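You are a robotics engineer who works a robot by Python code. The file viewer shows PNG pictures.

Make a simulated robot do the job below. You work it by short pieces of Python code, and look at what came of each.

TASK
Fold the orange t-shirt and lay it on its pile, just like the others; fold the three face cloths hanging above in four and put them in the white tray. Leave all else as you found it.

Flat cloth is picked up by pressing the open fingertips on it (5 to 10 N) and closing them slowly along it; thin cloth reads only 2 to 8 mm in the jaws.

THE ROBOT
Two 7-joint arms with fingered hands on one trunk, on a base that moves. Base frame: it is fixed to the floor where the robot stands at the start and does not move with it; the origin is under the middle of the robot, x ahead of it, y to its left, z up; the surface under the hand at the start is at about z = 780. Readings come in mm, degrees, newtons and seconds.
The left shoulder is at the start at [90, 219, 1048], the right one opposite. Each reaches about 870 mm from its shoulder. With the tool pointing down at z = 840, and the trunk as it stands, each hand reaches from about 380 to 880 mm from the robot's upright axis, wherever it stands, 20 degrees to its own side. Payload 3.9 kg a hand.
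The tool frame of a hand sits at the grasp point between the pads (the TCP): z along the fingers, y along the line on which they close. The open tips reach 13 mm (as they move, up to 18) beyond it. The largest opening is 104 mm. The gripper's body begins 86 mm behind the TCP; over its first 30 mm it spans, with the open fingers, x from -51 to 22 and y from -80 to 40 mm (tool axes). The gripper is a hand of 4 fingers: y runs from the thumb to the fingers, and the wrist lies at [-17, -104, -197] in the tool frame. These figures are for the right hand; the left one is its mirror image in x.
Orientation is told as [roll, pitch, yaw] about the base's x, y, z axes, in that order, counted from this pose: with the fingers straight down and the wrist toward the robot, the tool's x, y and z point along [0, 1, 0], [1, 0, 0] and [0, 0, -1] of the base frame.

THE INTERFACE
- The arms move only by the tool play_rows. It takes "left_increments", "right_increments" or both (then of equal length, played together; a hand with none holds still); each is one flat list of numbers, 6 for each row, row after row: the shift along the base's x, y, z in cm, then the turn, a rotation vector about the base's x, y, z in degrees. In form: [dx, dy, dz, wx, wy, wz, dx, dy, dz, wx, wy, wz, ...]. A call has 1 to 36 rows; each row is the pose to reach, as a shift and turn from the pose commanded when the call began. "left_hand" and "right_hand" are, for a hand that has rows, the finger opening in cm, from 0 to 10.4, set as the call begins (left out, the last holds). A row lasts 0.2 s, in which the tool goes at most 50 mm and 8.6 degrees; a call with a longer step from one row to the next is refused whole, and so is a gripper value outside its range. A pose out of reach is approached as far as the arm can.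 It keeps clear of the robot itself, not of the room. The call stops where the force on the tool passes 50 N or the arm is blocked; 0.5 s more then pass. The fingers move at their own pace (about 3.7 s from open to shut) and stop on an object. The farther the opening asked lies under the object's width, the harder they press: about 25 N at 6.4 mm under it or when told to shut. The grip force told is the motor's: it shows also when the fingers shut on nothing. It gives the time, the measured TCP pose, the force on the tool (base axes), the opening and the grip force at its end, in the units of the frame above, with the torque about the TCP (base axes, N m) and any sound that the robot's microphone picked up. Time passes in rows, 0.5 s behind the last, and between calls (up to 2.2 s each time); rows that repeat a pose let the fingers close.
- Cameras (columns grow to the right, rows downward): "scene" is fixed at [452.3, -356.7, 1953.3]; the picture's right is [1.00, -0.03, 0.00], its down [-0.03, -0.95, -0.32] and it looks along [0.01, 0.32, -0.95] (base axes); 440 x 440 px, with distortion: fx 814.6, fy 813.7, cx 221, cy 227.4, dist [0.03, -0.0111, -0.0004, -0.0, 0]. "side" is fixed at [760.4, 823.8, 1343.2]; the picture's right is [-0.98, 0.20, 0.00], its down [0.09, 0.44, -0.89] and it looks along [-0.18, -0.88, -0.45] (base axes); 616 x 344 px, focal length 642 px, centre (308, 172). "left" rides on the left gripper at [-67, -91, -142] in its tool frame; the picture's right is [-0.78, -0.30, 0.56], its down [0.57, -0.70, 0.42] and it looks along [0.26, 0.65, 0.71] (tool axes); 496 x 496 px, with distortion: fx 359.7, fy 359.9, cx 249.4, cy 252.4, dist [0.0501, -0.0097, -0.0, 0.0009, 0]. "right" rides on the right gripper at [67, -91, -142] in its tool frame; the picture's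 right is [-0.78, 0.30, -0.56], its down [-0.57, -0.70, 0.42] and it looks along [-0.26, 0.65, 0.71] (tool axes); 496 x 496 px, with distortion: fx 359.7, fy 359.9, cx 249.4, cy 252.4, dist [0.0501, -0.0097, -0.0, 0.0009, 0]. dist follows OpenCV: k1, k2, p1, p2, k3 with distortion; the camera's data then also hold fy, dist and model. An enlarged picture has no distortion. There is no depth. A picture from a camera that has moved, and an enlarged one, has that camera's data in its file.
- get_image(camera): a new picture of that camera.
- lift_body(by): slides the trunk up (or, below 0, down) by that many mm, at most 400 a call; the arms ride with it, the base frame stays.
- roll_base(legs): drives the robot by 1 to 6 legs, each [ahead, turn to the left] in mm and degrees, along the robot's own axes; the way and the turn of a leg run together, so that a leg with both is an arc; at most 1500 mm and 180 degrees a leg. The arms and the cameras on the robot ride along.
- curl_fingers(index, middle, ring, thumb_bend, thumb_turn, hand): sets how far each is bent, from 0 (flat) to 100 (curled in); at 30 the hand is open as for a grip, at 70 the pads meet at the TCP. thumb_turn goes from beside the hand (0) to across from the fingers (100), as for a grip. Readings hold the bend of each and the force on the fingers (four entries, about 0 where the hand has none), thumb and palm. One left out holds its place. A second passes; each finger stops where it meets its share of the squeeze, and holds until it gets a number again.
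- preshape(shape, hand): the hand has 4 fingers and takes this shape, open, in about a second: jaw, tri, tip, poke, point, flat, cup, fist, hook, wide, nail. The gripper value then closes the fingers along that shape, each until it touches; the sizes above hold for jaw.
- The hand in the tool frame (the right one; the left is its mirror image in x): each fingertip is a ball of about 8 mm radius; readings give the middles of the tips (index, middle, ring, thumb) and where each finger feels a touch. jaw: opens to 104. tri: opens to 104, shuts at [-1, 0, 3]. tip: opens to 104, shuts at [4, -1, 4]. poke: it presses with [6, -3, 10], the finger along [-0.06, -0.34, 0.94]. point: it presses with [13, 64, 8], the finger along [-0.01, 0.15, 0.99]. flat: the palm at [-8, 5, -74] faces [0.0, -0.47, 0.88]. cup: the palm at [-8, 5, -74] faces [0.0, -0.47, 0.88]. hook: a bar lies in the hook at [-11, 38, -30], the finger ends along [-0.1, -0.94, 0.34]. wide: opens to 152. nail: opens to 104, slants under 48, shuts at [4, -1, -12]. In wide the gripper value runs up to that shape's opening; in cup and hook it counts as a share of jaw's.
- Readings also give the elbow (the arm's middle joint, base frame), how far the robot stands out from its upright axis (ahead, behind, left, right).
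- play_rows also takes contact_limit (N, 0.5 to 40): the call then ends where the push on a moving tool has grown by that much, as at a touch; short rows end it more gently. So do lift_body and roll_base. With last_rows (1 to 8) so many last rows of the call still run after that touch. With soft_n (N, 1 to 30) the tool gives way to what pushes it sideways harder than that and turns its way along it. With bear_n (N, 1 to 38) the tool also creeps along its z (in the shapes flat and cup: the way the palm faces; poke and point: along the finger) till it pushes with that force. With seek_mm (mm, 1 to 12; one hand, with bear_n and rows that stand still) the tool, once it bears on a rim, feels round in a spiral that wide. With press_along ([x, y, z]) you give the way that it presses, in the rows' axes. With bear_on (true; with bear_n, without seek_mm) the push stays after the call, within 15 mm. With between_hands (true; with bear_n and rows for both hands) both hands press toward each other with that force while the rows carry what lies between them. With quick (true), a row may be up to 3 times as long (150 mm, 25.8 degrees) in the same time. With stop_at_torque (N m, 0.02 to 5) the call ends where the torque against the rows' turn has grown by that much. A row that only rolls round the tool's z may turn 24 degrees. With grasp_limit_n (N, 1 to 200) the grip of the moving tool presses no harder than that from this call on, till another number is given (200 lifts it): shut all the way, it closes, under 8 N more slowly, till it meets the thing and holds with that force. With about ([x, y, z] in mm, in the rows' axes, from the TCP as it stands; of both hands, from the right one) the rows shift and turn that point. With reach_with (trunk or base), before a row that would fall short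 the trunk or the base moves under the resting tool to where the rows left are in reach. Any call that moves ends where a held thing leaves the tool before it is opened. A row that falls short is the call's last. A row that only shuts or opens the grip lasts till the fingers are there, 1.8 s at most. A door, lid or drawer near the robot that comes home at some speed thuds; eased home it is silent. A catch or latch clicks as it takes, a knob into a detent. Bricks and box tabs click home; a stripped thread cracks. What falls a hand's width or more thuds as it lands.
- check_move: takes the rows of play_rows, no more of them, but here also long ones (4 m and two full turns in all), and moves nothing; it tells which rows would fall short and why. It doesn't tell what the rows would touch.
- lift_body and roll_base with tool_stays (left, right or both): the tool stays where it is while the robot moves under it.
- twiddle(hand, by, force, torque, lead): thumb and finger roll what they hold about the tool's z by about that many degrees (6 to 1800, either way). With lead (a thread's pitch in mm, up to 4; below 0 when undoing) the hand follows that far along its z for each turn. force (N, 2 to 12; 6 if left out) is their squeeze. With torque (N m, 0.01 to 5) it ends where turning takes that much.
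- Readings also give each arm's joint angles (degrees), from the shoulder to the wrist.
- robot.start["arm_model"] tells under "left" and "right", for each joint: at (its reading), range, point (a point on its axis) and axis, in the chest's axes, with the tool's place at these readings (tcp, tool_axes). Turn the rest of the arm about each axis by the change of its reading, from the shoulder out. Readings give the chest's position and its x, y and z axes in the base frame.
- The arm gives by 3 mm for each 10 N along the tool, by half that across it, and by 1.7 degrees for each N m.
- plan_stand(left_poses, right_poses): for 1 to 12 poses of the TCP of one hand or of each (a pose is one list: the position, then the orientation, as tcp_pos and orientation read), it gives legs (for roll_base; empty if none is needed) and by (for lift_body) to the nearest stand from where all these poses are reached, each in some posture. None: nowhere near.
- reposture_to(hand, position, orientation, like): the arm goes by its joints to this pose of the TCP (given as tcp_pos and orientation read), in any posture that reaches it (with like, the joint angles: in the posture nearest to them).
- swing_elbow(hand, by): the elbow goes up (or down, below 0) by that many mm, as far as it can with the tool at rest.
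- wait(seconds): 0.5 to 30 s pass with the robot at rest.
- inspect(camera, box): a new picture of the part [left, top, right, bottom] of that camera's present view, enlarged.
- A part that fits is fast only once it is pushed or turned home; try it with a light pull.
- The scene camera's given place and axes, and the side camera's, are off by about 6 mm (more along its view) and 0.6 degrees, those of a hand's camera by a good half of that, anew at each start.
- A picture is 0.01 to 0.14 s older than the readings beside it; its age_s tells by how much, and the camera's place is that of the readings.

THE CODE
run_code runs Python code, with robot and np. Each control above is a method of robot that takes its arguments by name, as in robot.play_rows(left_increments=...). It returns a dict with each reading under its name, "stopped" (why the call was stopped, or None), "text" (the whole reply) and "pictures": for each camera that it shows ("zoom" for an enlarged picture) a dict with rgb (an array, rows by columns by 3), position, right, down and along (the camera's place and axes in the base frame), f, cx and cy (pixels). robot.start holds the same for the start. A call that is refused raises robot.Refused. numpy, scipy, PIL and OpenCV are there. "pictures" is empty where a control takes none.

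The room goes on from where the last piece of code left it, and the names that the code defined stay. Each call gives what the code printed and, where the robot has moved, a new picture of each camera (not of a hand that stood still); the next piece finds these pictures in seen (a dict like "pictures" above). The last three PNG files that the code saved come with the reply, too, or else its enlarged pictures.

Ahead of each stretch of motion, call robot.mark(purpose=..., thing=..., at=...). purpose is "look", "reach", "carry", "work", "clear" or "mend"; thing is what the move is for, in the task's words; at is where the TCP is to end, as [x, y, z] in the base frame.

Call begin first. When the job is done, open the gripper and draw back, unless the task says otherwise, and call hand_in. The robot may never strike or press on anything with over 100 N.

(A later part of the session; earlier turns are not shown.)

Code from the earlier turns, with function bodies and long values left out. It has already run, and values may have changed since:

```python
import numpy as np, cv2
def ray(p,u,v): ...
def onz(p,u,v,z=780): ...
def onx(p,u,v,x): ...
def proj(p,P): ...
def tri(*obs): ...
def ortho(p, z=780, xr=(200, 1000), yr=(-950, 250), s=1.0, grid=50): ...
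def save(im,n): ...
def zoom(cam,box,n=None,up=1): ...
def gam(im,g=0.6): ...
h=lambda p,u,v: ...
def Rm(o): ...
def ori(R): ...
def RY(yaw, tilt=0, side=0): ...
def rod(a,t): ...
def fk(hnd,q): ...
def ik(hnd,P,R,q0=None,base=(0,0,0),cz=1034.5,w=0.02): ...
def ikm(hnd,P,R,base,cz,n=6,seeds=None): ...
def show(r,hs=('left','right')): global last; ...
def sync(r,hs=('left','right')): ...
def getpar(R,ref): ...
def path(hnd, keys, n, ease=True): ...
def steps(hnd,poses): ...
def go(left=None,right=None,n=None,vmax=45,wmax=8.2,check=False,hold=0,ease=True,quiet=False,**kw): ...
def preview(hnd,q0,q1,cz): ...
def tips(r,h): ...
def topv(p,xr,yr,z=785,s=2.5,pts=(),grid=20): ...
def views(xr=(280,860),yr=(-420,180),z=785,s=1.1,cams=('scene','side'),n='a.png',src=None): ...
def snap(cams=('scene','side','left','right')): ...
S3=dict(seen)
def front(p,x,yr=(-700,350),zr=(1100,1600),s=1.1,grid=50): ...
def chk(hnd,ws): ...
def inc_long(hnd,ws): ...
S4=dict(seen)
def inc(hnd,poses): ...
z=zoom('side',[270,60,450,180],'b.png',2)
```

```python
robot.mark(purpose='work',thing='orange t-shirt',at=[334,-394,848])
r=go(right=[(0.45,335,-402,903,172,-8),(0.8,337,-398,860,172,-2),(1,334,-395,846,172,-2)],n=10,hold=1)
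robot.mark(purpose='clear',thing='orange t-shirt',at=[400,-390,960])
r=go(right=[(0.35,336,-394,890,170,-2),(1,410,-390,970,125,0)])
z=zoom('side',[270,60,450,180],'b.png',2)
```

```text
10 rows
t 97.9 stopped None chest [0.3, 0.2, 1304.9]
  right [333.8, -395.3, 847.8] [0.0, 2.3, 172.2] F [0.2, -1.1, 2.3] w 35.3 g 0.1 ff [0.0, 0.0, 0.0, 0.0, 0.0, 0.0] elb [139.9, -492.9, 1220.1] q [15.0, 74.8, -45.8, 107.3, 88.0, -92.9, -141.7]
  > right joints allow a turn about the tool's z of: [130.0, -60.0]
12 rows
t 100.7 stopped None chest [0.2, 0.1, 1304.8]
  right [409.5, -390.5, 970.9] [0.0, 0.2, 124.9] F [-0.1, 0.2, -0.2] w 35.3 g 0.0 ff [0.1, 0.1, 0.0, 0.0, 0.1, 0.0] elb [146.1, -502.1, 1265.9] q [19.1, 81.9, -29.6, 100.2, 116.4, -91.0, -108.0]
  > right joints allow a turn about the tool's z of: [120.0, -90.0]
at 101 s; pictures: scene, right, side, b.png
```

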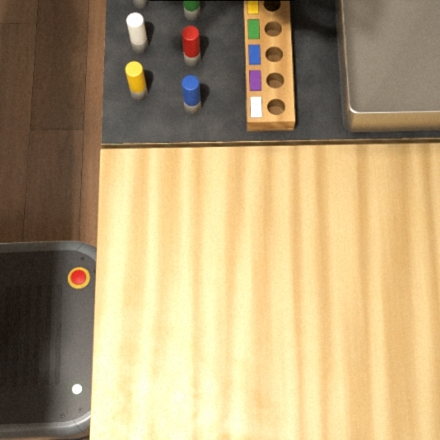

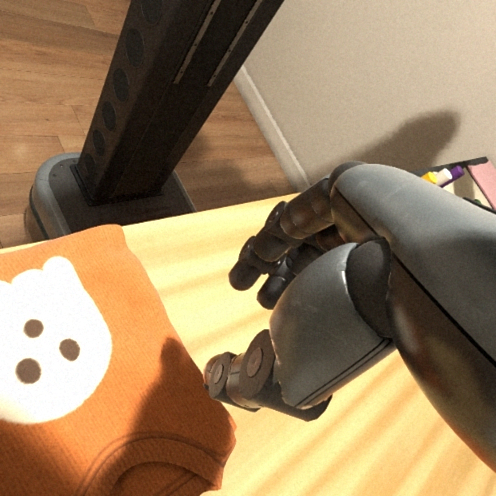

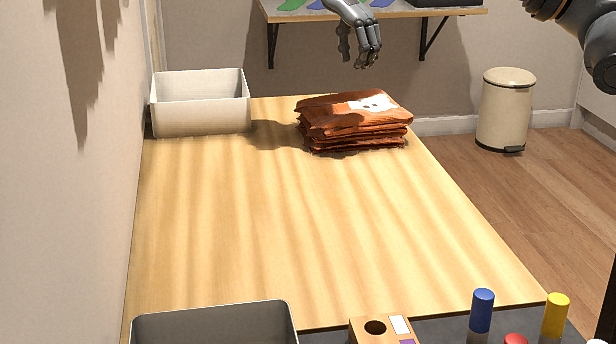

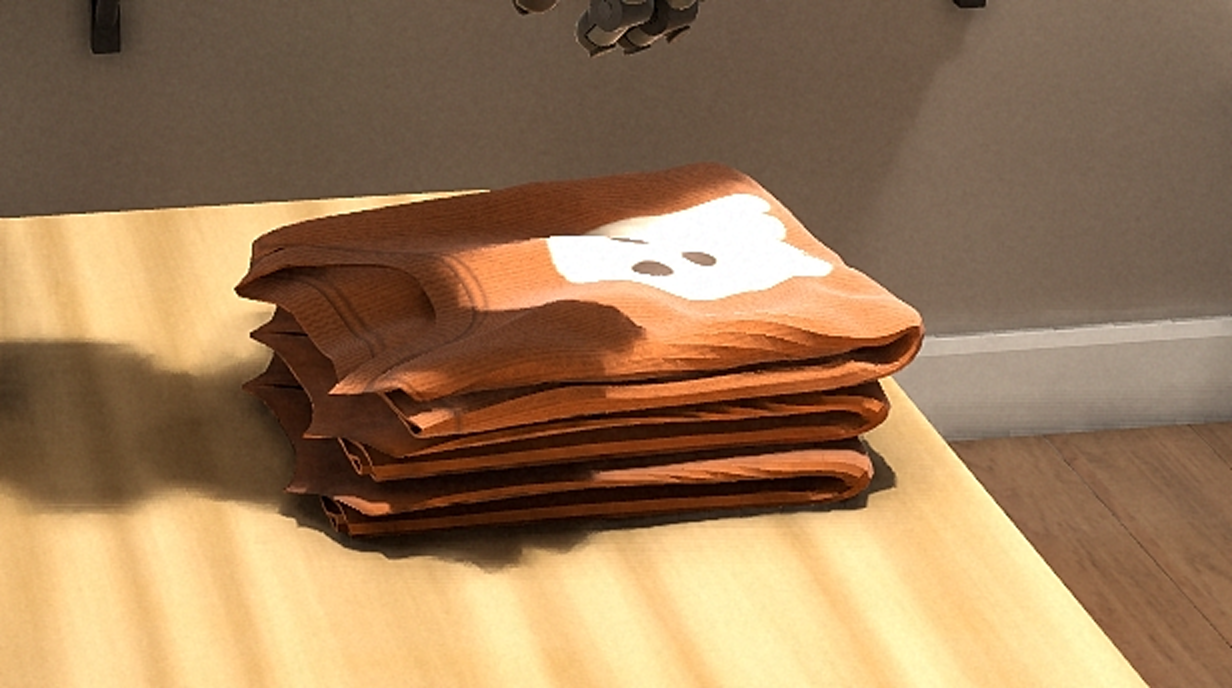

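```python
a=cv2.resize(S3['left']['rgb'][70:400,200:496],None,fx=2.3,fy=2.3,interpolation=cv2.INTER_CUBIC)
b=cv2.resize(S4['left']['rgb'][70:400,200:496],None,fx=2.3,fy=2.3,interpolation=cv2.INTER_CUBIC)
save(np.hstack([a,b]),'a.png')
zl=zoom('left',[210,250,350,390],'b.png',2); zl2=zoom('left',[376,150,496,300],'c.png',2)
print(tri((S3['left'],272,305.5),(S4['left'],311,375)),'purple bottom left')
print(tri((S3['left'],434,215),(S4['left'],486,271)),'purple bottom right')
print(tri((S3['left'],380,148),(S4['left'],421,192)),'purple top right')
print(tri((S3['left'],399,137),(S4['left'],441,180)),'teal top left')
```

```text
(array([ 778.1,  123.3, 1217. ]), [0.3, 0.3]) purple bottom left
(array([ 777.5, -119. , 1224.9]), [0.4, 0.4]) purple bottom right
(array([ 784.5, -129.4, 1352.5]), [0.6, 0.6]) purple top right
(array([ 783.8, -163.1, 1354.8]), [0.5, 0.5]) teal top left
at 101 s; pictures: a.png, b.png, c.png
```

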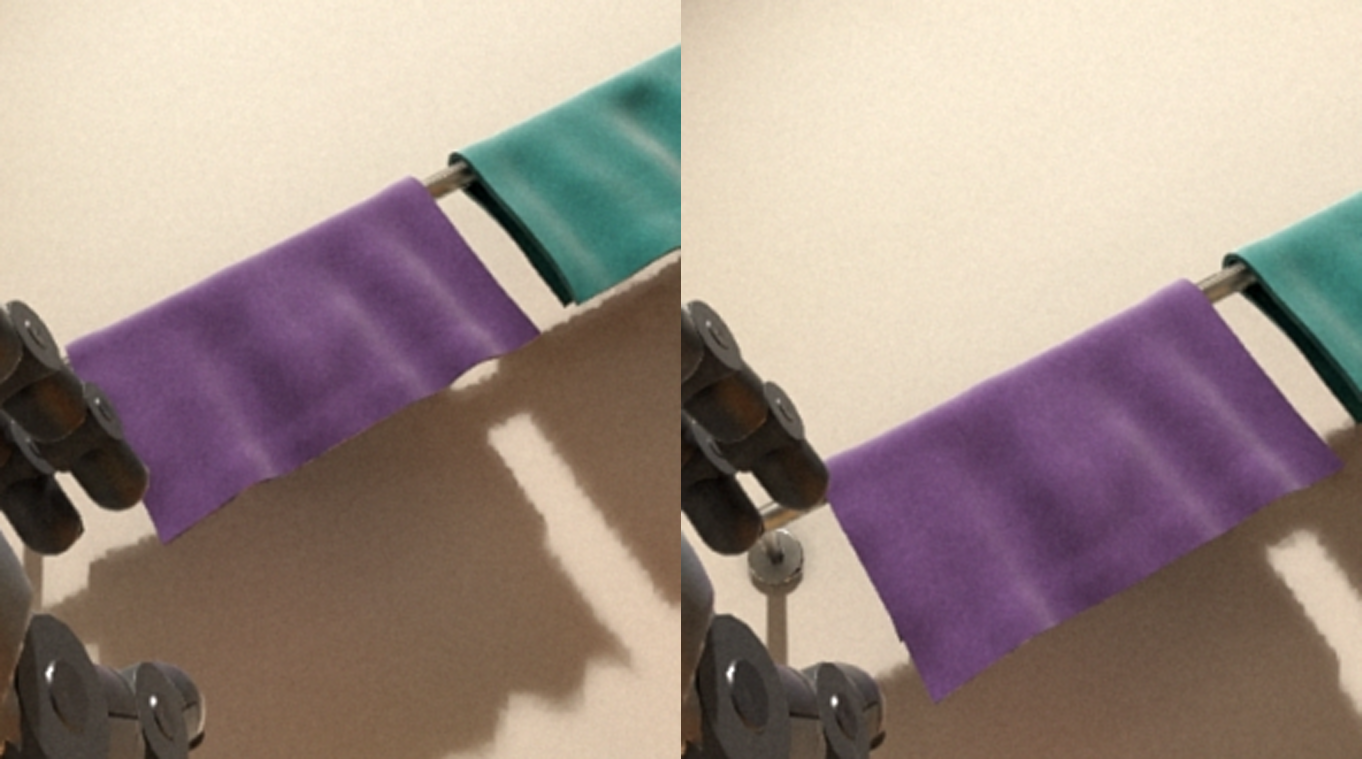

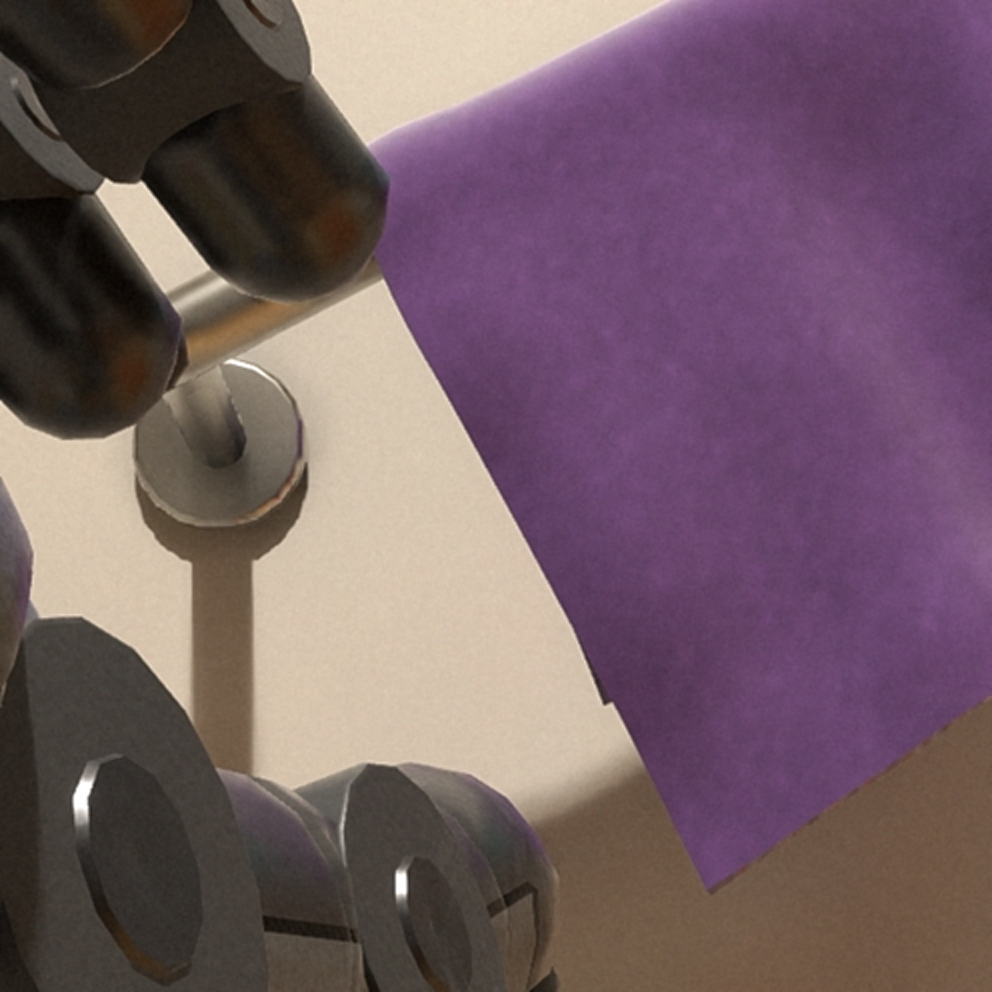

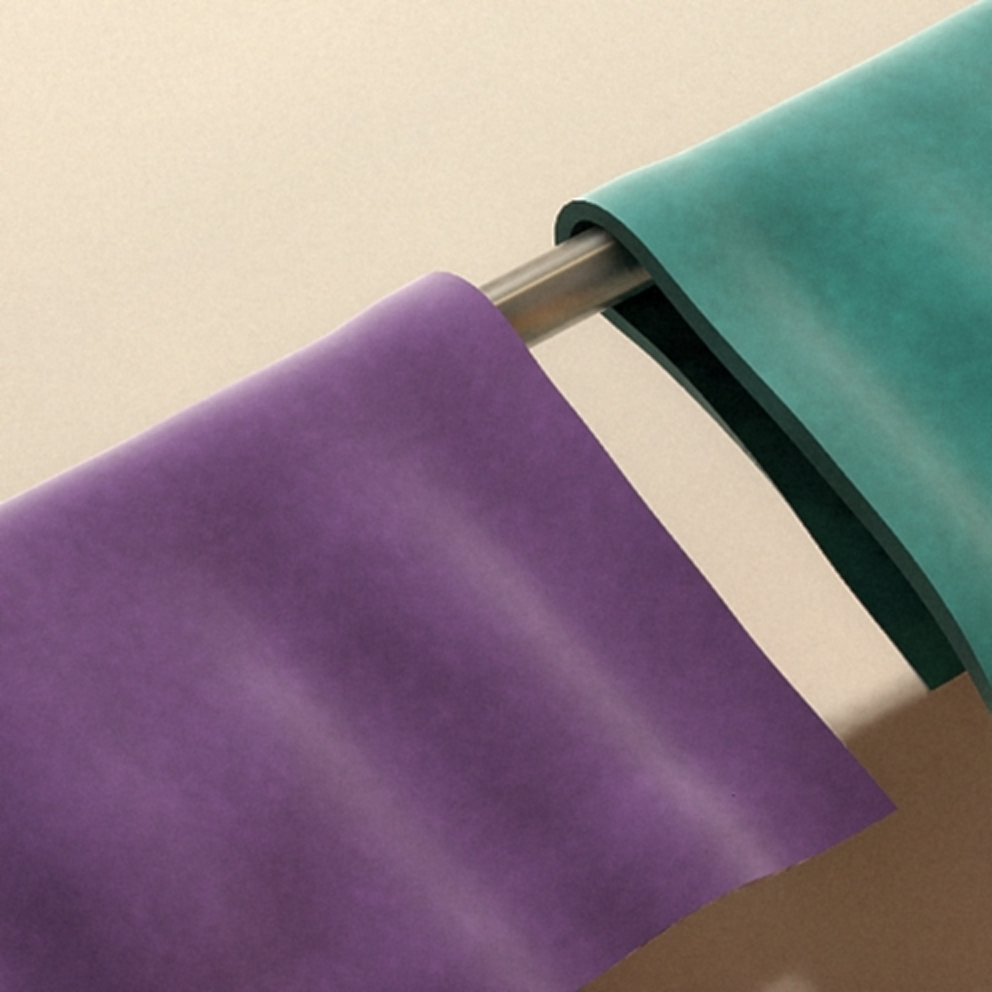

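```python
for x in (779,800): print(x,'purple back L',onx(*h(zl,605,703),x),'front L',onx(*h(zl,708,890),x),'teal back L',onx(*h(zl2,932,688),x),'purple front R',onx(*h(zl2,895,806),x))
for x in (780,790,800): print(x,'rail top',onx(*h(zl2,520,268),x),'rail bottom',onx(*h(zl2,560,332),x),'| left: top',onx(*h(zl,185,288),x),'bot',onx(*h(zl,250,338),x),'teal top',onx(*h(zl2,580,202),x))
print('flange',onx(*h(zl,220,443),858),onx(*h(zl,220,443),864))
print(tri((S3['left'],447,203),(S4['left'],*( np.array([376,150])+np.array([932-96,688])/992*150+np.array([-0.5,0]) ))))
for cz in (1215,1305):
  for hnd,P,R in [('left',(790,85,1341),RY(-1,45)),('right',(790,-85,1341),RY(-1,45)),('left',(790,85,1341),RY(-1,20)),('right',(790,-85,1341),RY(-1,20)),('left',(690,85,1430),RY(-1,45)),('left',(560,-115,805),RY(0,35)),('right',(560,-285,805),RY(0,35))]:
    q,e,pts,mar=ikm(hnd,P,R,(0,0,0),cz,3); print(cz,hnd,P,ori(R).round(),'err %.1f'%e,q.round(),pts[3].round())
```

```text
779 purple back L [ 779.   124.7 1249.1] front L [ 779.   124.8 1216.8] teal back L [ 779.  -143.6 1237.3] purple front R [ 779.  -121.9 1222.5]
800 purple back L [ 800.   122.  1251.6] front L [ 800.   122.2 1217.7] teal back L [ 800.  -159.4 1239.3] purple front R [ 800.  -136.7 1223.7]
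780 rail top [ 780.  -138.1 1347.4] rail bottom [ 780.  -135.3 1331.5] | left: top [ 780.   153.6 1345. ] bot [ 780.   147.6 1331.4] teal top [ 780.  -158.5 1354.3]
790 rail top [ 790.  -145.5 1350.9] rail bottom [ 790.  -142.7 1334.6] | left: top [ 790.   153.  1348.4] bot [ 790.   146.9 1334.6] teal top [ 790.  -166.4 1357.9]
800 rail top [ 800.  -153.  1354.4] rail bottom [ 800.  -150.  1337.7] | left: top [ 800.   152.4 1351.9] bot [ 800.   146.2 1337.7] teal top [ 800.  -174.3 1361.6]
flange [ 858.   157.4 1339. ] [ 864.   157.1 1340.6]
(array([ 783.3, -151.3, 1233.5]), [2.6, 2.6])
1215 left (790, 85, 1341) [  0. -45.  -1.] err 0.0 [ 75.  33. -37.  81.  11. -63.  51.] [ 369.  292. 1198.]
1215 right (790, -85, 1341) [  0. -45.  -1.] err 0.0 [ 75.  33. -38.  80.  10. -65.  53.] [ 370. -289. 1201.]
1215 left (790, 85, 1341) [  0. -20.  -1.] err 0.0 [ 94.  30. -43.  58.  42. -76.  38.] [ 374.  248. 1290.]
1215 right (790, -85, 1341) [  0. -20.  -1.] err 0.0 [ 94.  30. -43.  57.  41. -77.  40.] [ 374. -244. 1291.]
1215 left (690, 85, 1430) [  0. -45.  -1.] err 0.0 [ 80.  39. -32.  97.  19. -81.  49.] [ 365.  311. 1236.]
1215 left (560, -115, 805) [  0. -35.   0.] err 0.0 [ 41.  10. -86.  73. -33. -74. 108.] [270. 221. 997.]
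1215 right (560, -285, 805) [  0. -35.   0.] err 0.0 [-15.   4.  -4. 106.   2. -19.   2.] [  20. -242.  929.]
1305 left (790, 85, 1341) [  0. -45.  -1.] err 0.0 [ 63.  31. -37.  85.   1. -59.  55.] [ 353.  300. 1226.]
1305 right (790, -85, 1341) [  0. -45.  -1.] err 0.0 [ 64.  31. -38.  84.  -0. -61.  57.] [ 354. -299. 1230.]
1305 left (790, 85, 1341) [  0. -20.  -1.] err 0.0 [ 81.  32. -42.  70.  34. -74.  44.] [ 375.  276. 1313.]
1305 right (790, -85, 1341) [  0. -20.  -1.] err 0.0 [ 81.  31. -42.  70.  33. -75.  46.] [ 375. -272. 1314.]
1305 left (690, 85, 1430) [  0. -45.  -1.] err 0.0 [ 66.  37. -32. 105.  10. -79.  52.] [ 352.  325. 1255.]
1305 left (560, -115, 805) [  0. -35.   0.] err 0.0 [ 42.   1. -98.  51. -31. -68. 125.] [ 261.  180. 1084.]
1305 right (560, -285, 805) [  0. -35.   0.] err 0.1 [ 27.  60. -83.  78. -64. -46. 150.] [ 186. -449. 1161.]
at 101 s; pictures: none, as the robot has not moved
```

```python
robot.mark(purpose='reach',thing='purple face cloth',at=[715,-88,1382])
r=go(left=[(0.5,600,135,1315,-14,67),(1,716,84,1382,-1,60)],right=[(0.35,500,-320,1100,75,15),(0.7,590,-190,1290,25,45),(1,714,-88,1382,-1,60)],left_hand=4.6,right_hand=4.6)
```

```text
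28 rows
t 107.5 stopped None chest [0.2, 0.3, 1304.9]
  left [715.3, 83.3, 1383.5] [-0.4, -60.1, -0.9] F [0.2, 0.3, -0.3] w 45.6 g 0.1 ff [0.0, 0.1, 0.0, 0.1, 0.0, 0.1] elb [322.0, 392.1, 1297.9] q [69.7, 55.4, -59.3, 106.1, -8.0, -61.8, 87.5]
  right [713.7, -87.9, 1382.6] [-0.5, -59.9, -0.6] F [0.0, -0.7, 0.2] w 43.7 g 0.1 ff [0.0, 0.1, 0.1, 0.0, 0.1, 0.0] elb [325.0, -316.1, 1177.0] q [51.6, 30.6, -32.5, 103.3, -18.5, -61.7, 58.6]
  > left joints allow a turn about the tool's z of: [90.0, -30.0]
  > right joints allow a turn about the tool's z of: [20.0, -260.0]
at 108 s; pictures: scene, right, left, side
```

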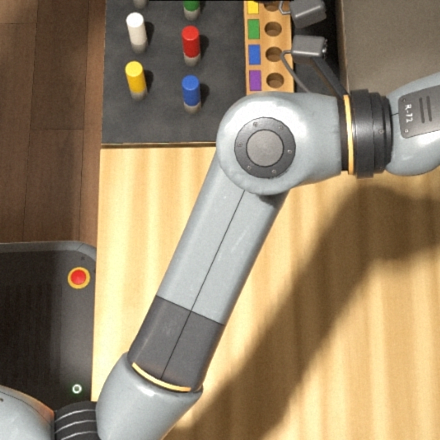

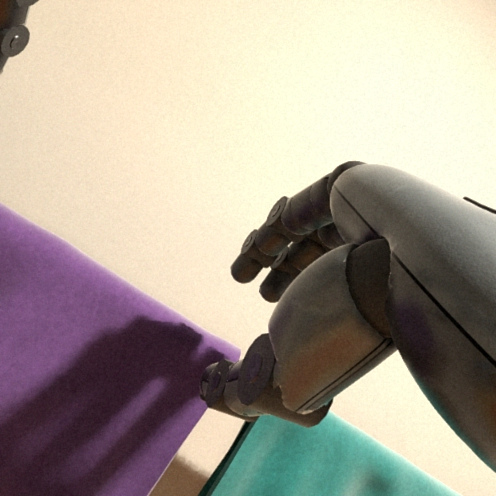

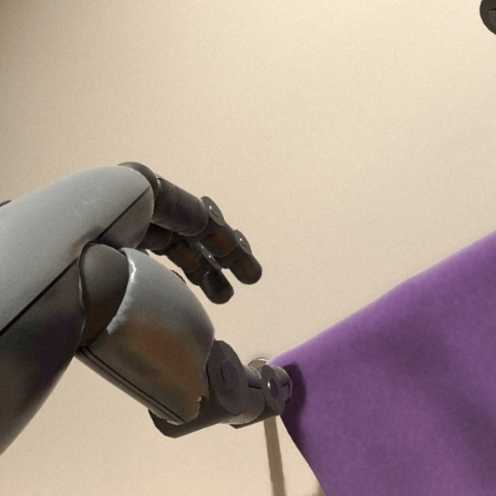

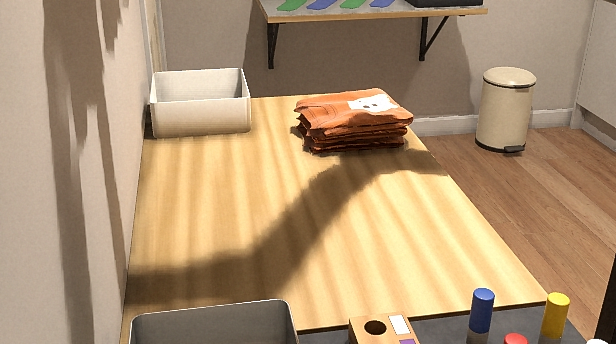

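```python
S6=dict(seen)
def mask_col(im,name):
    f=im.astype(float); r,g,b=f[...,0],f[...,1],f[...,2]
    if name=='purple': return (b>g*1.12)&(r>g*1.1)
    if name=='teal': return (g>r*1.2)&(b>r*1.1)
def top_rays(p,name,ys,x0=788):
    # for each y, walk up in z on the plane x0 and find the cloth's upper silhouette
    m=cv2.GaussianBlur(mask_col(cv2.GaussianBlur(p['rgb'],(3,3),0),name).astype(np.float32),(3,3),0); out=[]
    for y in ys:
        zz=np.arange(1325,1385,0.25); uv=proj(p,np.stack([np.full_like(zz,x0),np.full_like(zz,y),zz],1)).astype(np.float32)
        H,W=m.shape
        if not((uv[:,0]>1)&(uv[:,0]<W-2)&(uv[:,1]>1)&(uv[:,1]<H-2))[40:170].all(): out.append(np.nan); continue
        v=cv2.remap(m,uv[:,0:1].copy(),uv[:,1:2].copy(),cv2.INTER_LINEAR).ravel()
        i=np.where(v>0.5)[0]; out.append(zz[i[-1]] if len(i) else np.nan)
    return np.array(out)
ys=[105,85,60,30,0,-30,-60,-85,-105]
for n,p in [('S3',S3['left']),('S4',S4['left']),('L',S6['left']),('R',S6['right'])]:
    print(n,p['position'],top_rays(p,'purple',ys))
print('right edge',onx(S6['right'],207,408,777),onx(S6['right'],149,494,777),'teal edge',onx(S6['right'],248,422,777),onx(S6['right'],203,494,777))
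print('left edge',onx(S6['left'],282,420,779),onx(S6['left'],324,494,779))
```

```text
S3 [ 353.5  177.5 1109.3] [1355.2 1353.5 1354.  1354.  1355.2 1355.  1355.5 1355.2 1356. ]
S4 [ 353.8  178.  1198.6] [1355.8 1354.5 1354.5 1354.5 1355.  1354.8 1354.8 1354.8 1355.8]
L [ 545.7   18.7 1376.6] [1359.  1357.2 1356.8 1356.8 1356.8 1355.8    nan    nan    nan]
R [ 546.4  -17.4 1377.1] [   nan    nan    nan    nan 1366.2 1366.  1366.2 1366.5 1368. ]
right edge [ 777.  -120.4 1328. ] [ 777.  -117.5 1270.3] teal edge [ 777.  -151.2 1333.3] [ 777.  -149.2 1283.1]
left edge [ 779.   121.8 1324.3] [ 779.   122.7 1276.3]
at 108 s; pictures: none, as the robot has not moved
```

```python
robot.mark(purpose='reach',thing='purple face cloth',at=[787,-88,1353])
r=go(left=[(1,789,84,1343,-1,60)],right=[(1,787,-88,1352,-1,60)],n=6,contact_limit=8)
print(tips(r,'left'),tips(r,'right'))
za=zoom('right',[120,180,380,440]); zb=zoom('left',[120,180,380,440]); save(np.hstack([gam(zb['rgb'],.8),gam(za['rgb'],.8)]),'c.png')
```

```text
6 rows
t 112.0 stopped None chest [0.3, 0.2, 1305.0]
  left [788.4, 83.0, 1344.2] [-0.3, -60.0, -1.0] F [0.1, 0.0, -0.2] w 45.6 g 0.0 ff [0.0, 0.0, 0.1, 0.0, 0.1, 0.1] elb [342.0, 359.0, 1280.1] q [70.0, 47.2, -62.1, 87.4, -15.0, -51.0, 92.7]
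  right [786.0, -88.3, 1352.6] [-0.5, -59.8, -0.5] F [-0.2, -0.6, 0.7] w 43.7 g 0.0 ff [0.1, 0.0, 0.1, 0.1, 0.0, 0.1] elb [337.0, -296.0, 1186.0] q [55.2, 27.3, -33.8, 85.4, -23.0, -49.5, 64.7]
  > left joints allow a turn about the tool's z of: [290.0, -30.0]
  > right joints allow a turn about the tool's z of: [30.0, -70.0]
[[ 808.    72.7 1369.2]
 [ 807.8   93.2 1368.6]
 [ 805.   114.8 1370.5]
 [ 775.5   82.9 1315. ]] [[ 804.5  -78.4 1377.1]
 [ 804.7  -99.2 1378. ]
 [ 801.7 -120.7 1379.5]
 [ 772.8  -88.5 1324. ]]
at 112 s; pictures: scene, right, left, side, c.png
```

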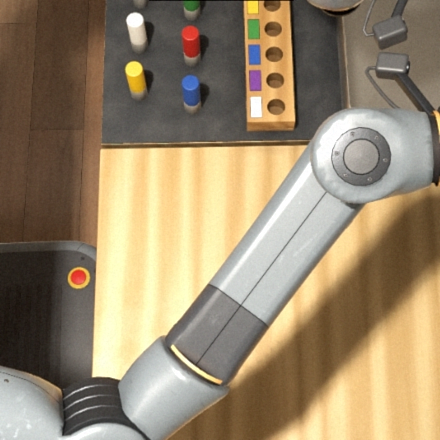

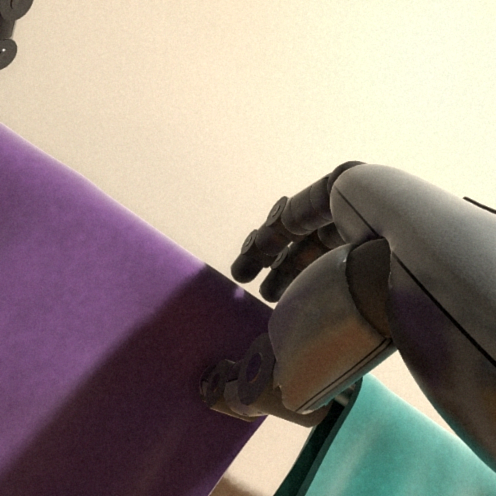

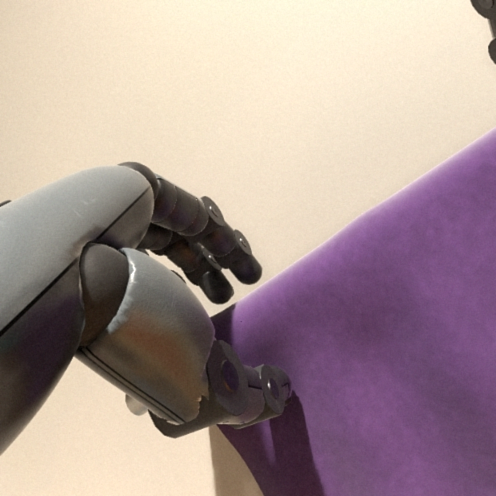

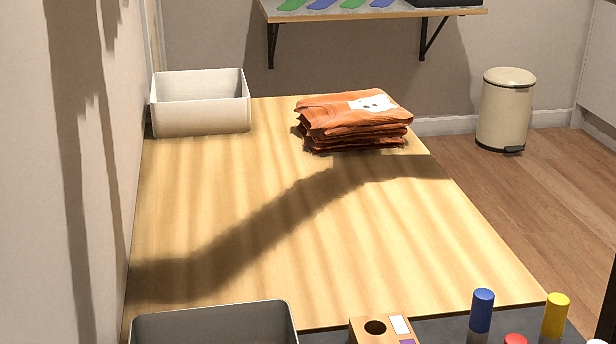

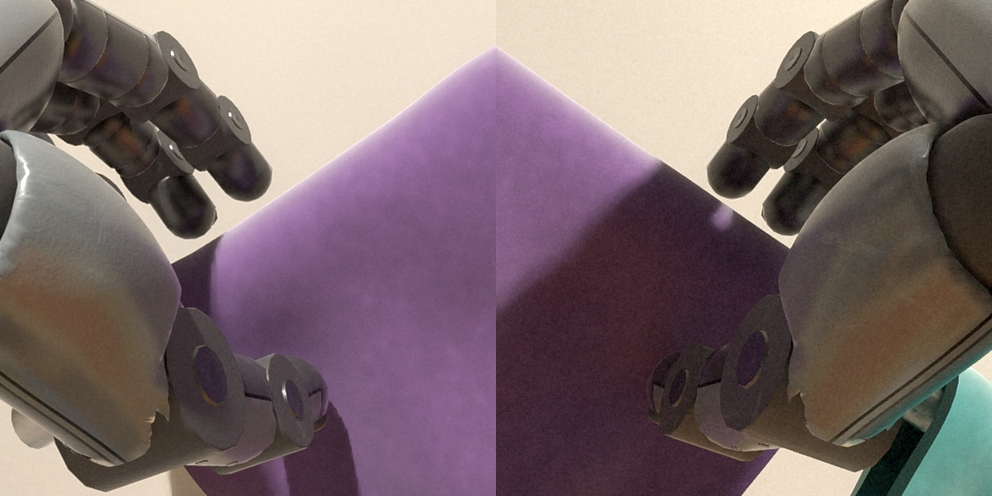

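```python
robot.mark(purpose='work',thing='purple face cloth',at=[787,-88,1352])
r=go(left=[(1,789,84,1343,-1,60)],right=[(1,787,-88,1352,-1,60)],n=6,left_hand=0,right_hand=0,grasp_limit_n=9)
print(r['left_fingertips'],r['right_fingertips']); print(tips(r,'left'),tips(r,'right'))
```

```text
6 rows
t 115.2 stopped None chest [0.5, 0.2, 1305.0]
  left [788.8, 83.1, 1346.1] [-0.1, -60.3, -0.8] F [1.3, -0.7, 2.7] w 10.8 g 8.7 ff [0.0, 0.1, 0.0, 0.0, 0.0, 0.1] elb [342.1, 357.1, 1281.0] q [70.2, 47.0, -62.1, 87.2, -15.2, -51.4, 92.6]
  right [786.8, -88.0, 1354.1] [-0.7, -60.0, -0.2] F [3.8, -0.1, 4.3] w 7.7 g 8.6 ff [0.0, 0.0, 0.0, 0.0, 0.0, 0.0] elb [337.8, -296.0, 1187.0] q [55.4, 27.3, -33.8, 85.2, -22.9, -49.2, 64.6]
  > left joints allow a turn about the tool's z of: [290.0, -30.0]
  > right joints allow a turn about the tool's z of: [30.0, -70.0]
[[-8.3, 14.5, 5.4], [10.5, 14.8, 4.2], [30.2, 14.9, 0.9], [0.6, -19.7, 3.4]] [[8.3, 13.9, 5.4], [-10.9, 15.1, 4.4], [-30.9, 15.5, 1.7], [-0.2, -17.8, 4.5]]
[[ 800.5   74.6 1356. ]
 [ 799.9   93.4 1356.9]
 [ 797.4  113.2 1358.6]
 [ 782.    83.8 1327.3]] [[ 798.5  -79.8 1363.4]
 [ 798.   -99.  1365. ]
 [ 795.6 -118.9 1366.9]
 [ 781.8  -88.2 1336.4]]
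at 115 s; pictures: scene, right, left, side
```

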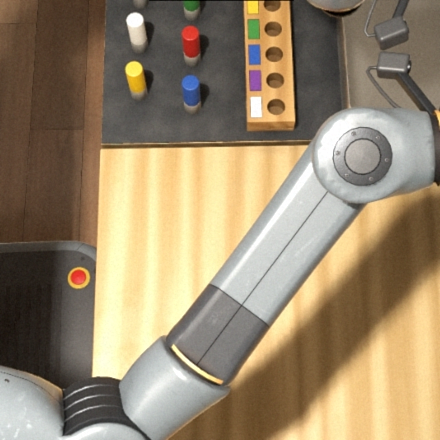

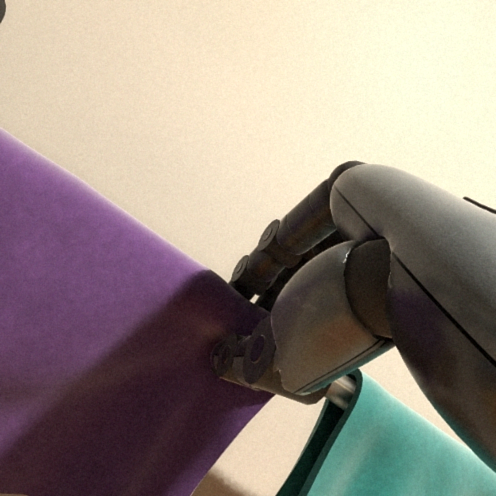

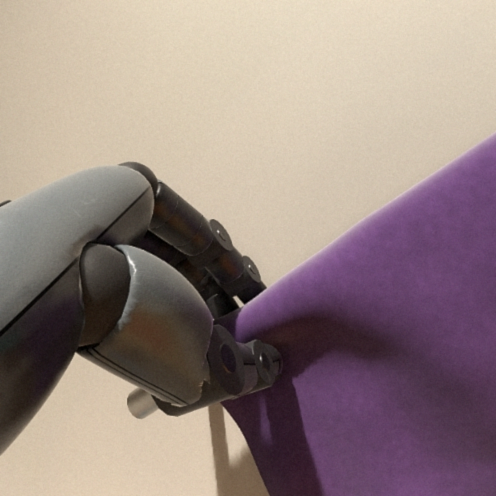

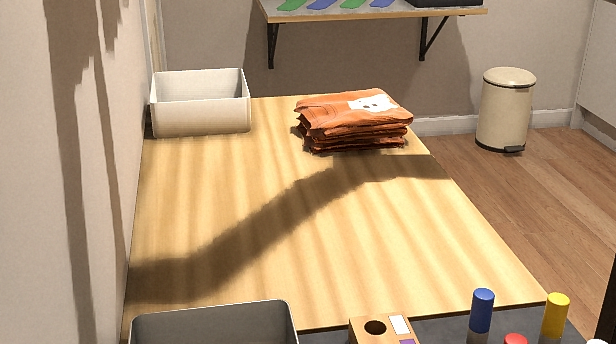

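```python
r=go(left=[(1,789-22.5,84,1344+13,-1,60)],right=[(1,787-22.5,-88,1353+13,-1,60)],n=10,ease=False,hold=1)
print(r['left_fingertips'],r['right_fingertips'])
za=zoom('right',[120,180,380,440]); zb=zoom('left',[120,180,380,440]); save(np.hstack([gam(zb['rgb'],.8),gam(za['rgb'],.8)]),'c.png')
```

```text
10 rows
t 117.9 stopped None chest [0.3, 0.1, 1305.3]
  left [765.6, 83.0, 1358.6] [-0.1, -60.2, -0.6] F [0.3, 0.2, -0.3] w 5.5 g 8.8 ff [0.0, 0.0, 0.0, 0.0, 0.0, 0.1] elb [335.9, 370.0, 1288.0] q [70.3, 50.0, -61.9, 93.6, -12.6, -55.2, 91.0]
  right [764.2, -88.2, 1366.8] [-0.5, -59.9, -0.6] F [-0.1, -1.0, 0.3] w 6.0 g 9.3 ff [0.1, 0.0, 0.0, 0.0, 0.0, 0.0] elb [335.1, -305.1, 1187.0] q [54.6, 29.1, -33.9, 91.3, -20.6, -53.7, 62.8]
  > left joints allow a turn about the tool's z of: [290.0, -30.0]
  > right joints allow a turn about the tool's z of: [20.0, -70.0]
[[-6.9, 8.7, 2.8], [11.1, 9.9, 2.5], [30.1, 10.0, 0.2], [0.4, -11.3, 1.7]] [[7.0, 7.2, 3.6], [-10.4, 10.8, 3.3], [-29.9, 6.9, 0.3], [-0.7, -10.1, 2.4]]
at 118 s; pictures: scene, right, left, side, c.png
```

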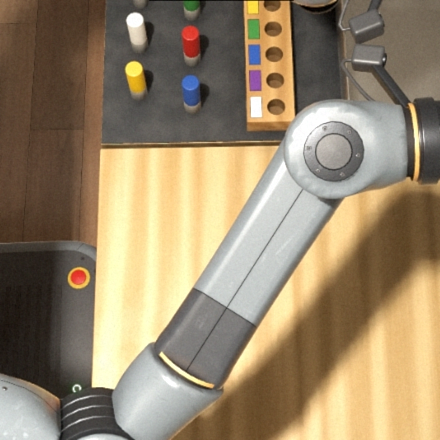

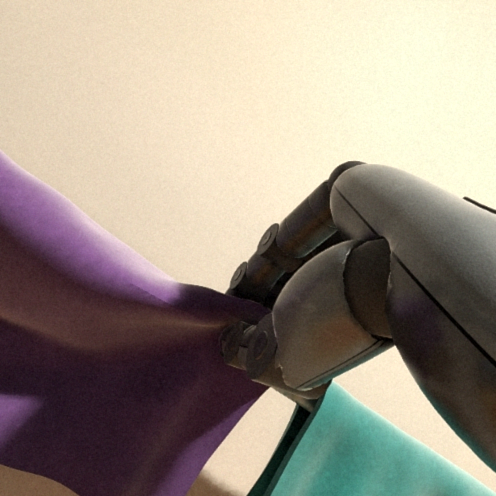

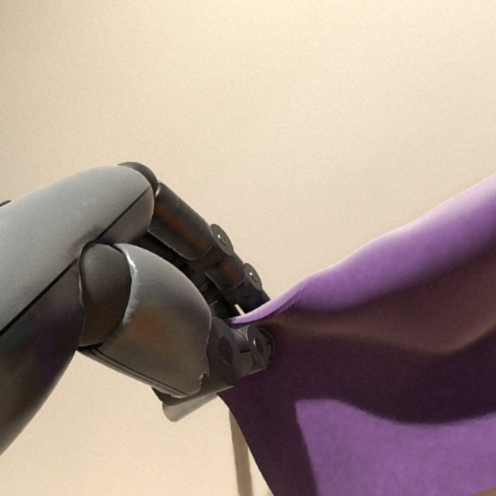

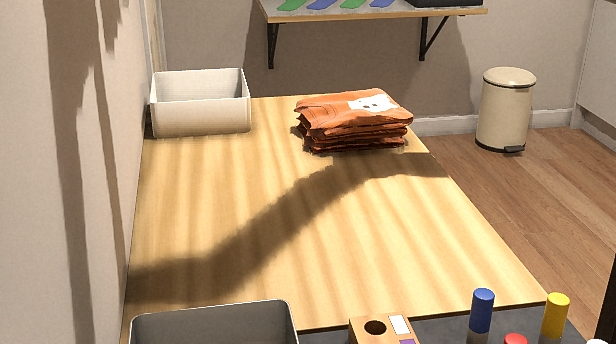

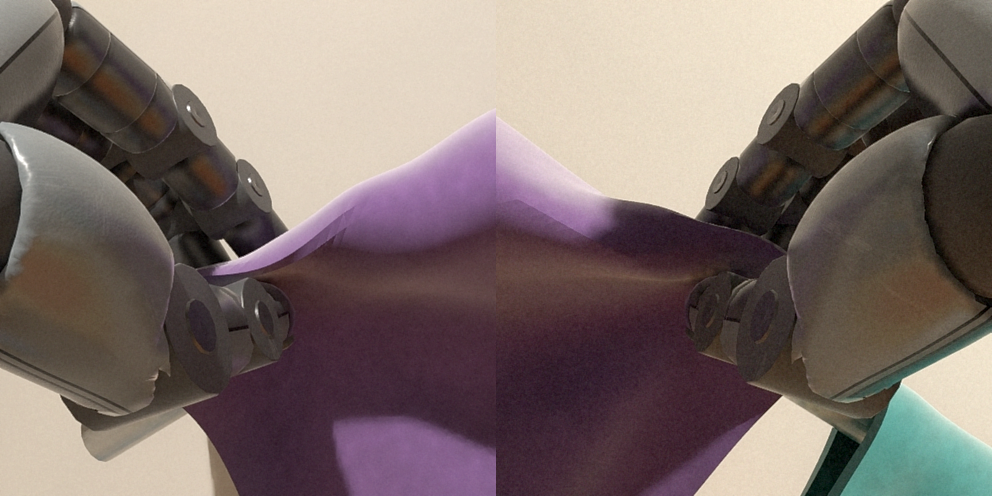

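```python
robot.mark(purpose='carry',thing='purple face cloth',at=[660,-260,940])
KL=[(0.16,700,84,1400,-1,52),(0.3,630,75,1385,-1,42),(0.65,620,-15,1170,0,32),(1,660,-88,940,0,28)]
KR=[(0.16,698,-88,1408,-1,52),(0.3,628,-97,1392,-1,42),(0.65,619,-187,1176,0,32),(1,660,-260,946,0,28)]
r=go(left=KL,right=KR,n=28,grasp_limit_n=20)
z=zoom('side',[170,60,400,240],'b.png',2)
```

```text
28 rows
t 124.3 stopped None chest [0.5, -0.1, 1304.5]
  left [659.8, -89.3, 941.7] [-0.1, -28.3, 0.0] F [0.0, 0.2, -0.4] w 2.4 g 19.7 ff [0.0, 0.1, 0.0, 0.0, 0.1, 0.0] elb [338.2, 230.9, 1166.0] q [59.9, 16.4, -89.6, 72.1, -6.9, -65.8, 107.4]
  right [659.1, -260.4, 946.4] [-0.3, -28.1, 0.3] F [-0.3, -0.5, 0.2] w 0.0 g 20.6 ff [0.0, 0.1, 0.1, 0.1, 0.1, 0.0] elb [139.9, -368.0, 1061.9] q [8.2, 32.9, -24.1, 94.9, -10.6, -33.8, 49.6]
  > left joints allow a turn about the tool's z of: [140.0, -40.0]
  > right joints allow a turn about the tool's z of: [20.0, -290.0]
at 124 s; pictures: scene, right, left, side, b.png
```

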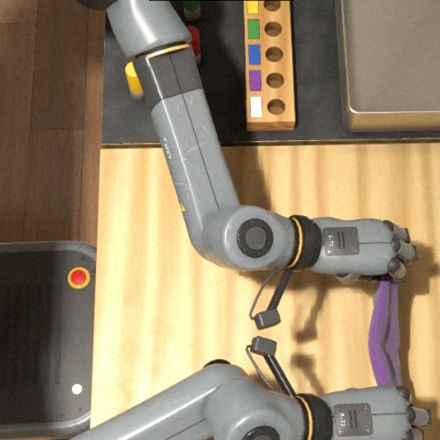

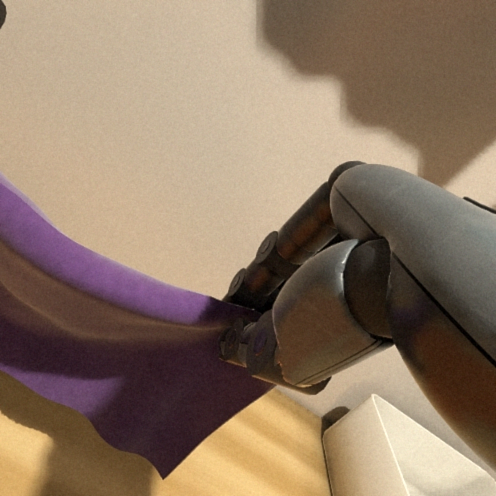

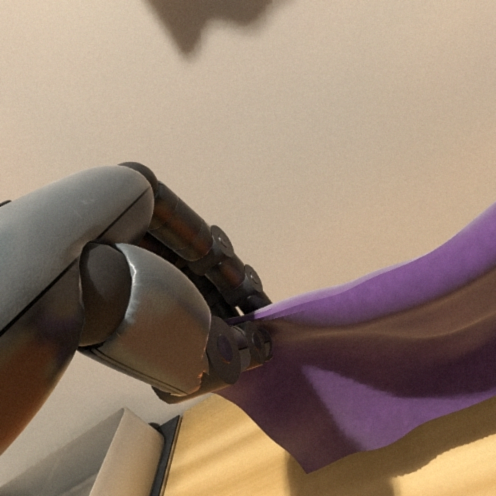

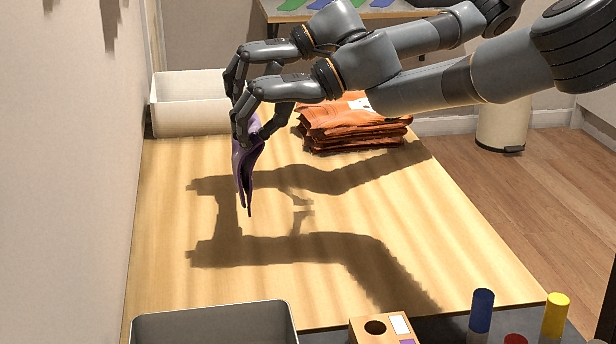

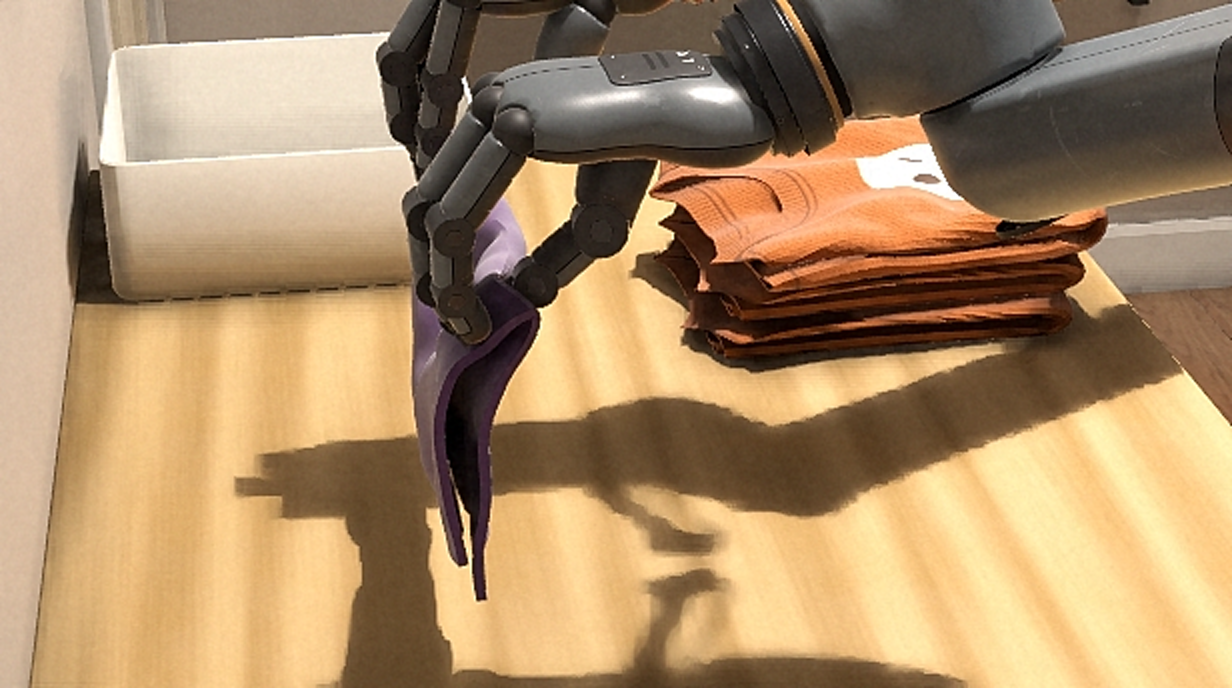

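```python
robot.mark(purpose='carry',thing='purple face cloth',at=[515,-260,810])
KL=[(0.25,650,-88,888,0,28),(0.62,585,-87,842,0,32),(1,515,-87,804,0,36)]
KR=[(0.25,650,-260,894,0,28),(0.62,585,-261,848,0,32),(1,515,-261,810,0,36)]
r=go(left=KL,right=KR,n=12)
z=zoom('side',[200,100,430,260],'b.png',2)
```

```text
12 rows
t 127.8 stopped None chest [0.3, 0.3, 1305.5]
  left [513.9, -88.0, 805.7] [-0.1, -36.0, 0.1] F [0.3, -0.1, -0.2] w 2.4 g 20.3 ff [0.0, 0.0, 0.1, 0.0, 0.0, 0.0] elb [270.1, 217.0, 1088.1] q [42.9, 8.9, -105.3, 65.2, -29.5, -78.2, 127.7]
  right [514.4, -261.7, 811.3] [-0.3, -35.6, 0.3] F [-0.2, -0.5, 0.0] w 0.0 g 19.7 ff [0.0, 0.0, 0.0, 0.1, 0.0, 0.1] elb [-3.0, -211.9, 1023.9] q [-20.1, -1.6, -1.8, 87.5, -45.2, 5.8, 42.4]
  > left joints allow a turn about the tool's z of: [210.0, -40.0]
  > right joints allow a turn about the tool's z of: [0.0, -320.0]
at 128 s; pictures: scene, right, left, side, b.png
```

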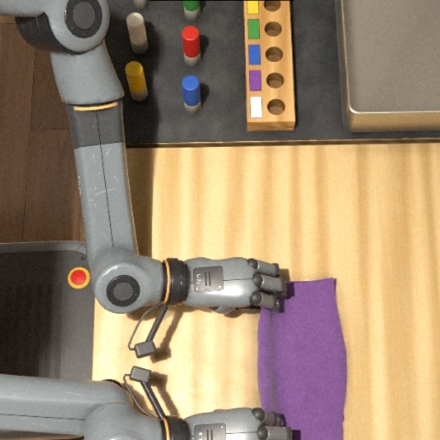

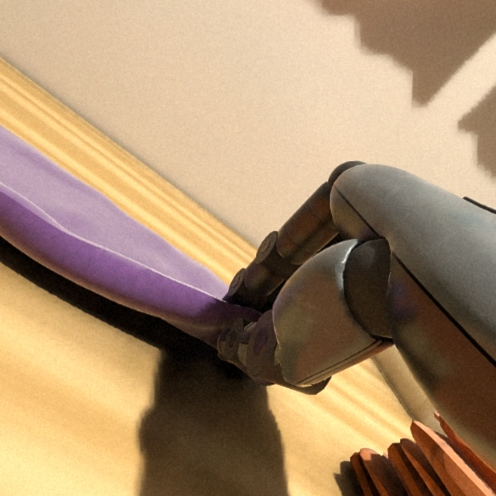

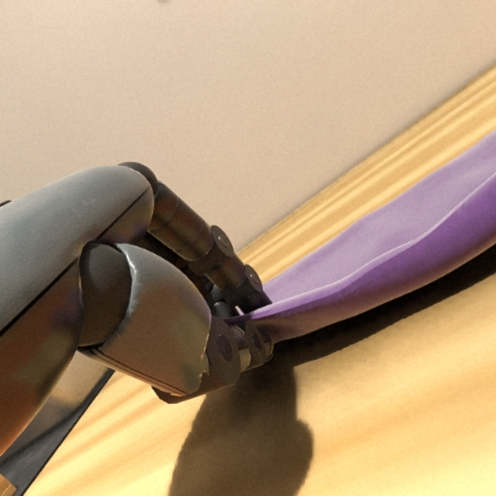

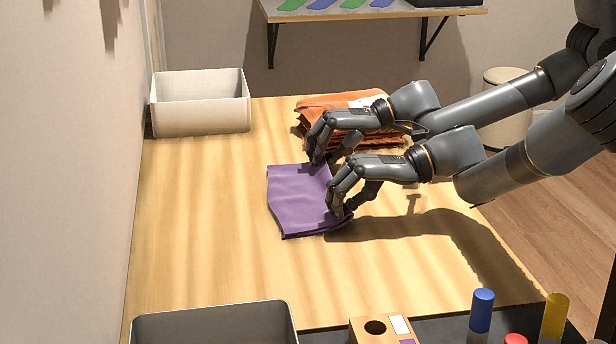

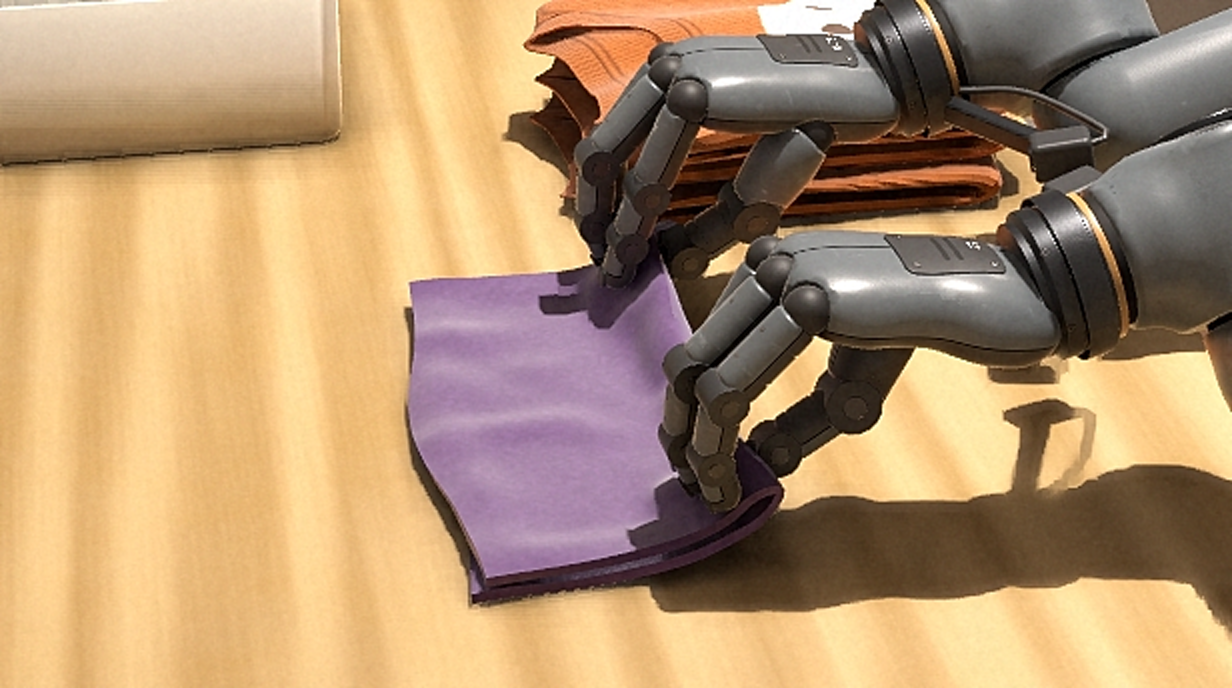

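```python
robot.mark(purpose='clear',thing='purple face cloth',at=[485,-261,835])
r=go(left=[(0.45,510,-87,806,0,36),(1,484,-85,828,0,32)],right=[(0.45,510,-261,812,0,36),(1,484,-261,834,0,32)],n=6,ease=False,left_hand=3.0,right_hand=3.0)
C=snap(); views(src=C,xr=(440,700),yr=(-330,-20),z=786,s=2.1,cams=('scene','side'))
z=zoom('side',[240,140,400,250],'b.png',2)
```

```text
6 rows
t 130.5 stopped None chest [0.5, 0.3, 1305.3]
  left [483.5, -86.0, 829.8] [-0.1, -32.3, 0.0] F [0.4, 0.1, -0.2] w 30.5 g 0.0 ff [0.0, 0.0, 0.0, 0.0, 0.0, 0.1] elb [275.0, 241.1, 1092.0] q [43.2, 13.8, -103.8, 78.6, -27.0, -83.0, 122.1]
  right [483.4, -261.3, 835.2] [-0.3, -31.9, 0.1] F [0.3, -0.6, 0.4] w 31.0 g 0.2 ff [0.1, 0.0, 0.0, 0.0, 0.0, 0.1] elb [-40.9, -254.9, 1037.0] q [-26.6, 8.6, -10.2, 98.8, -43.4, -4.7, 49.6]
  > left joints allow a turn about the tool's z of: [200.0, -40.0]
  > right joints allow a turn about the tool's z of: [10.0, -320.0]
at 130 s; pictures: scene, right, left, side, a.png, b.png
```

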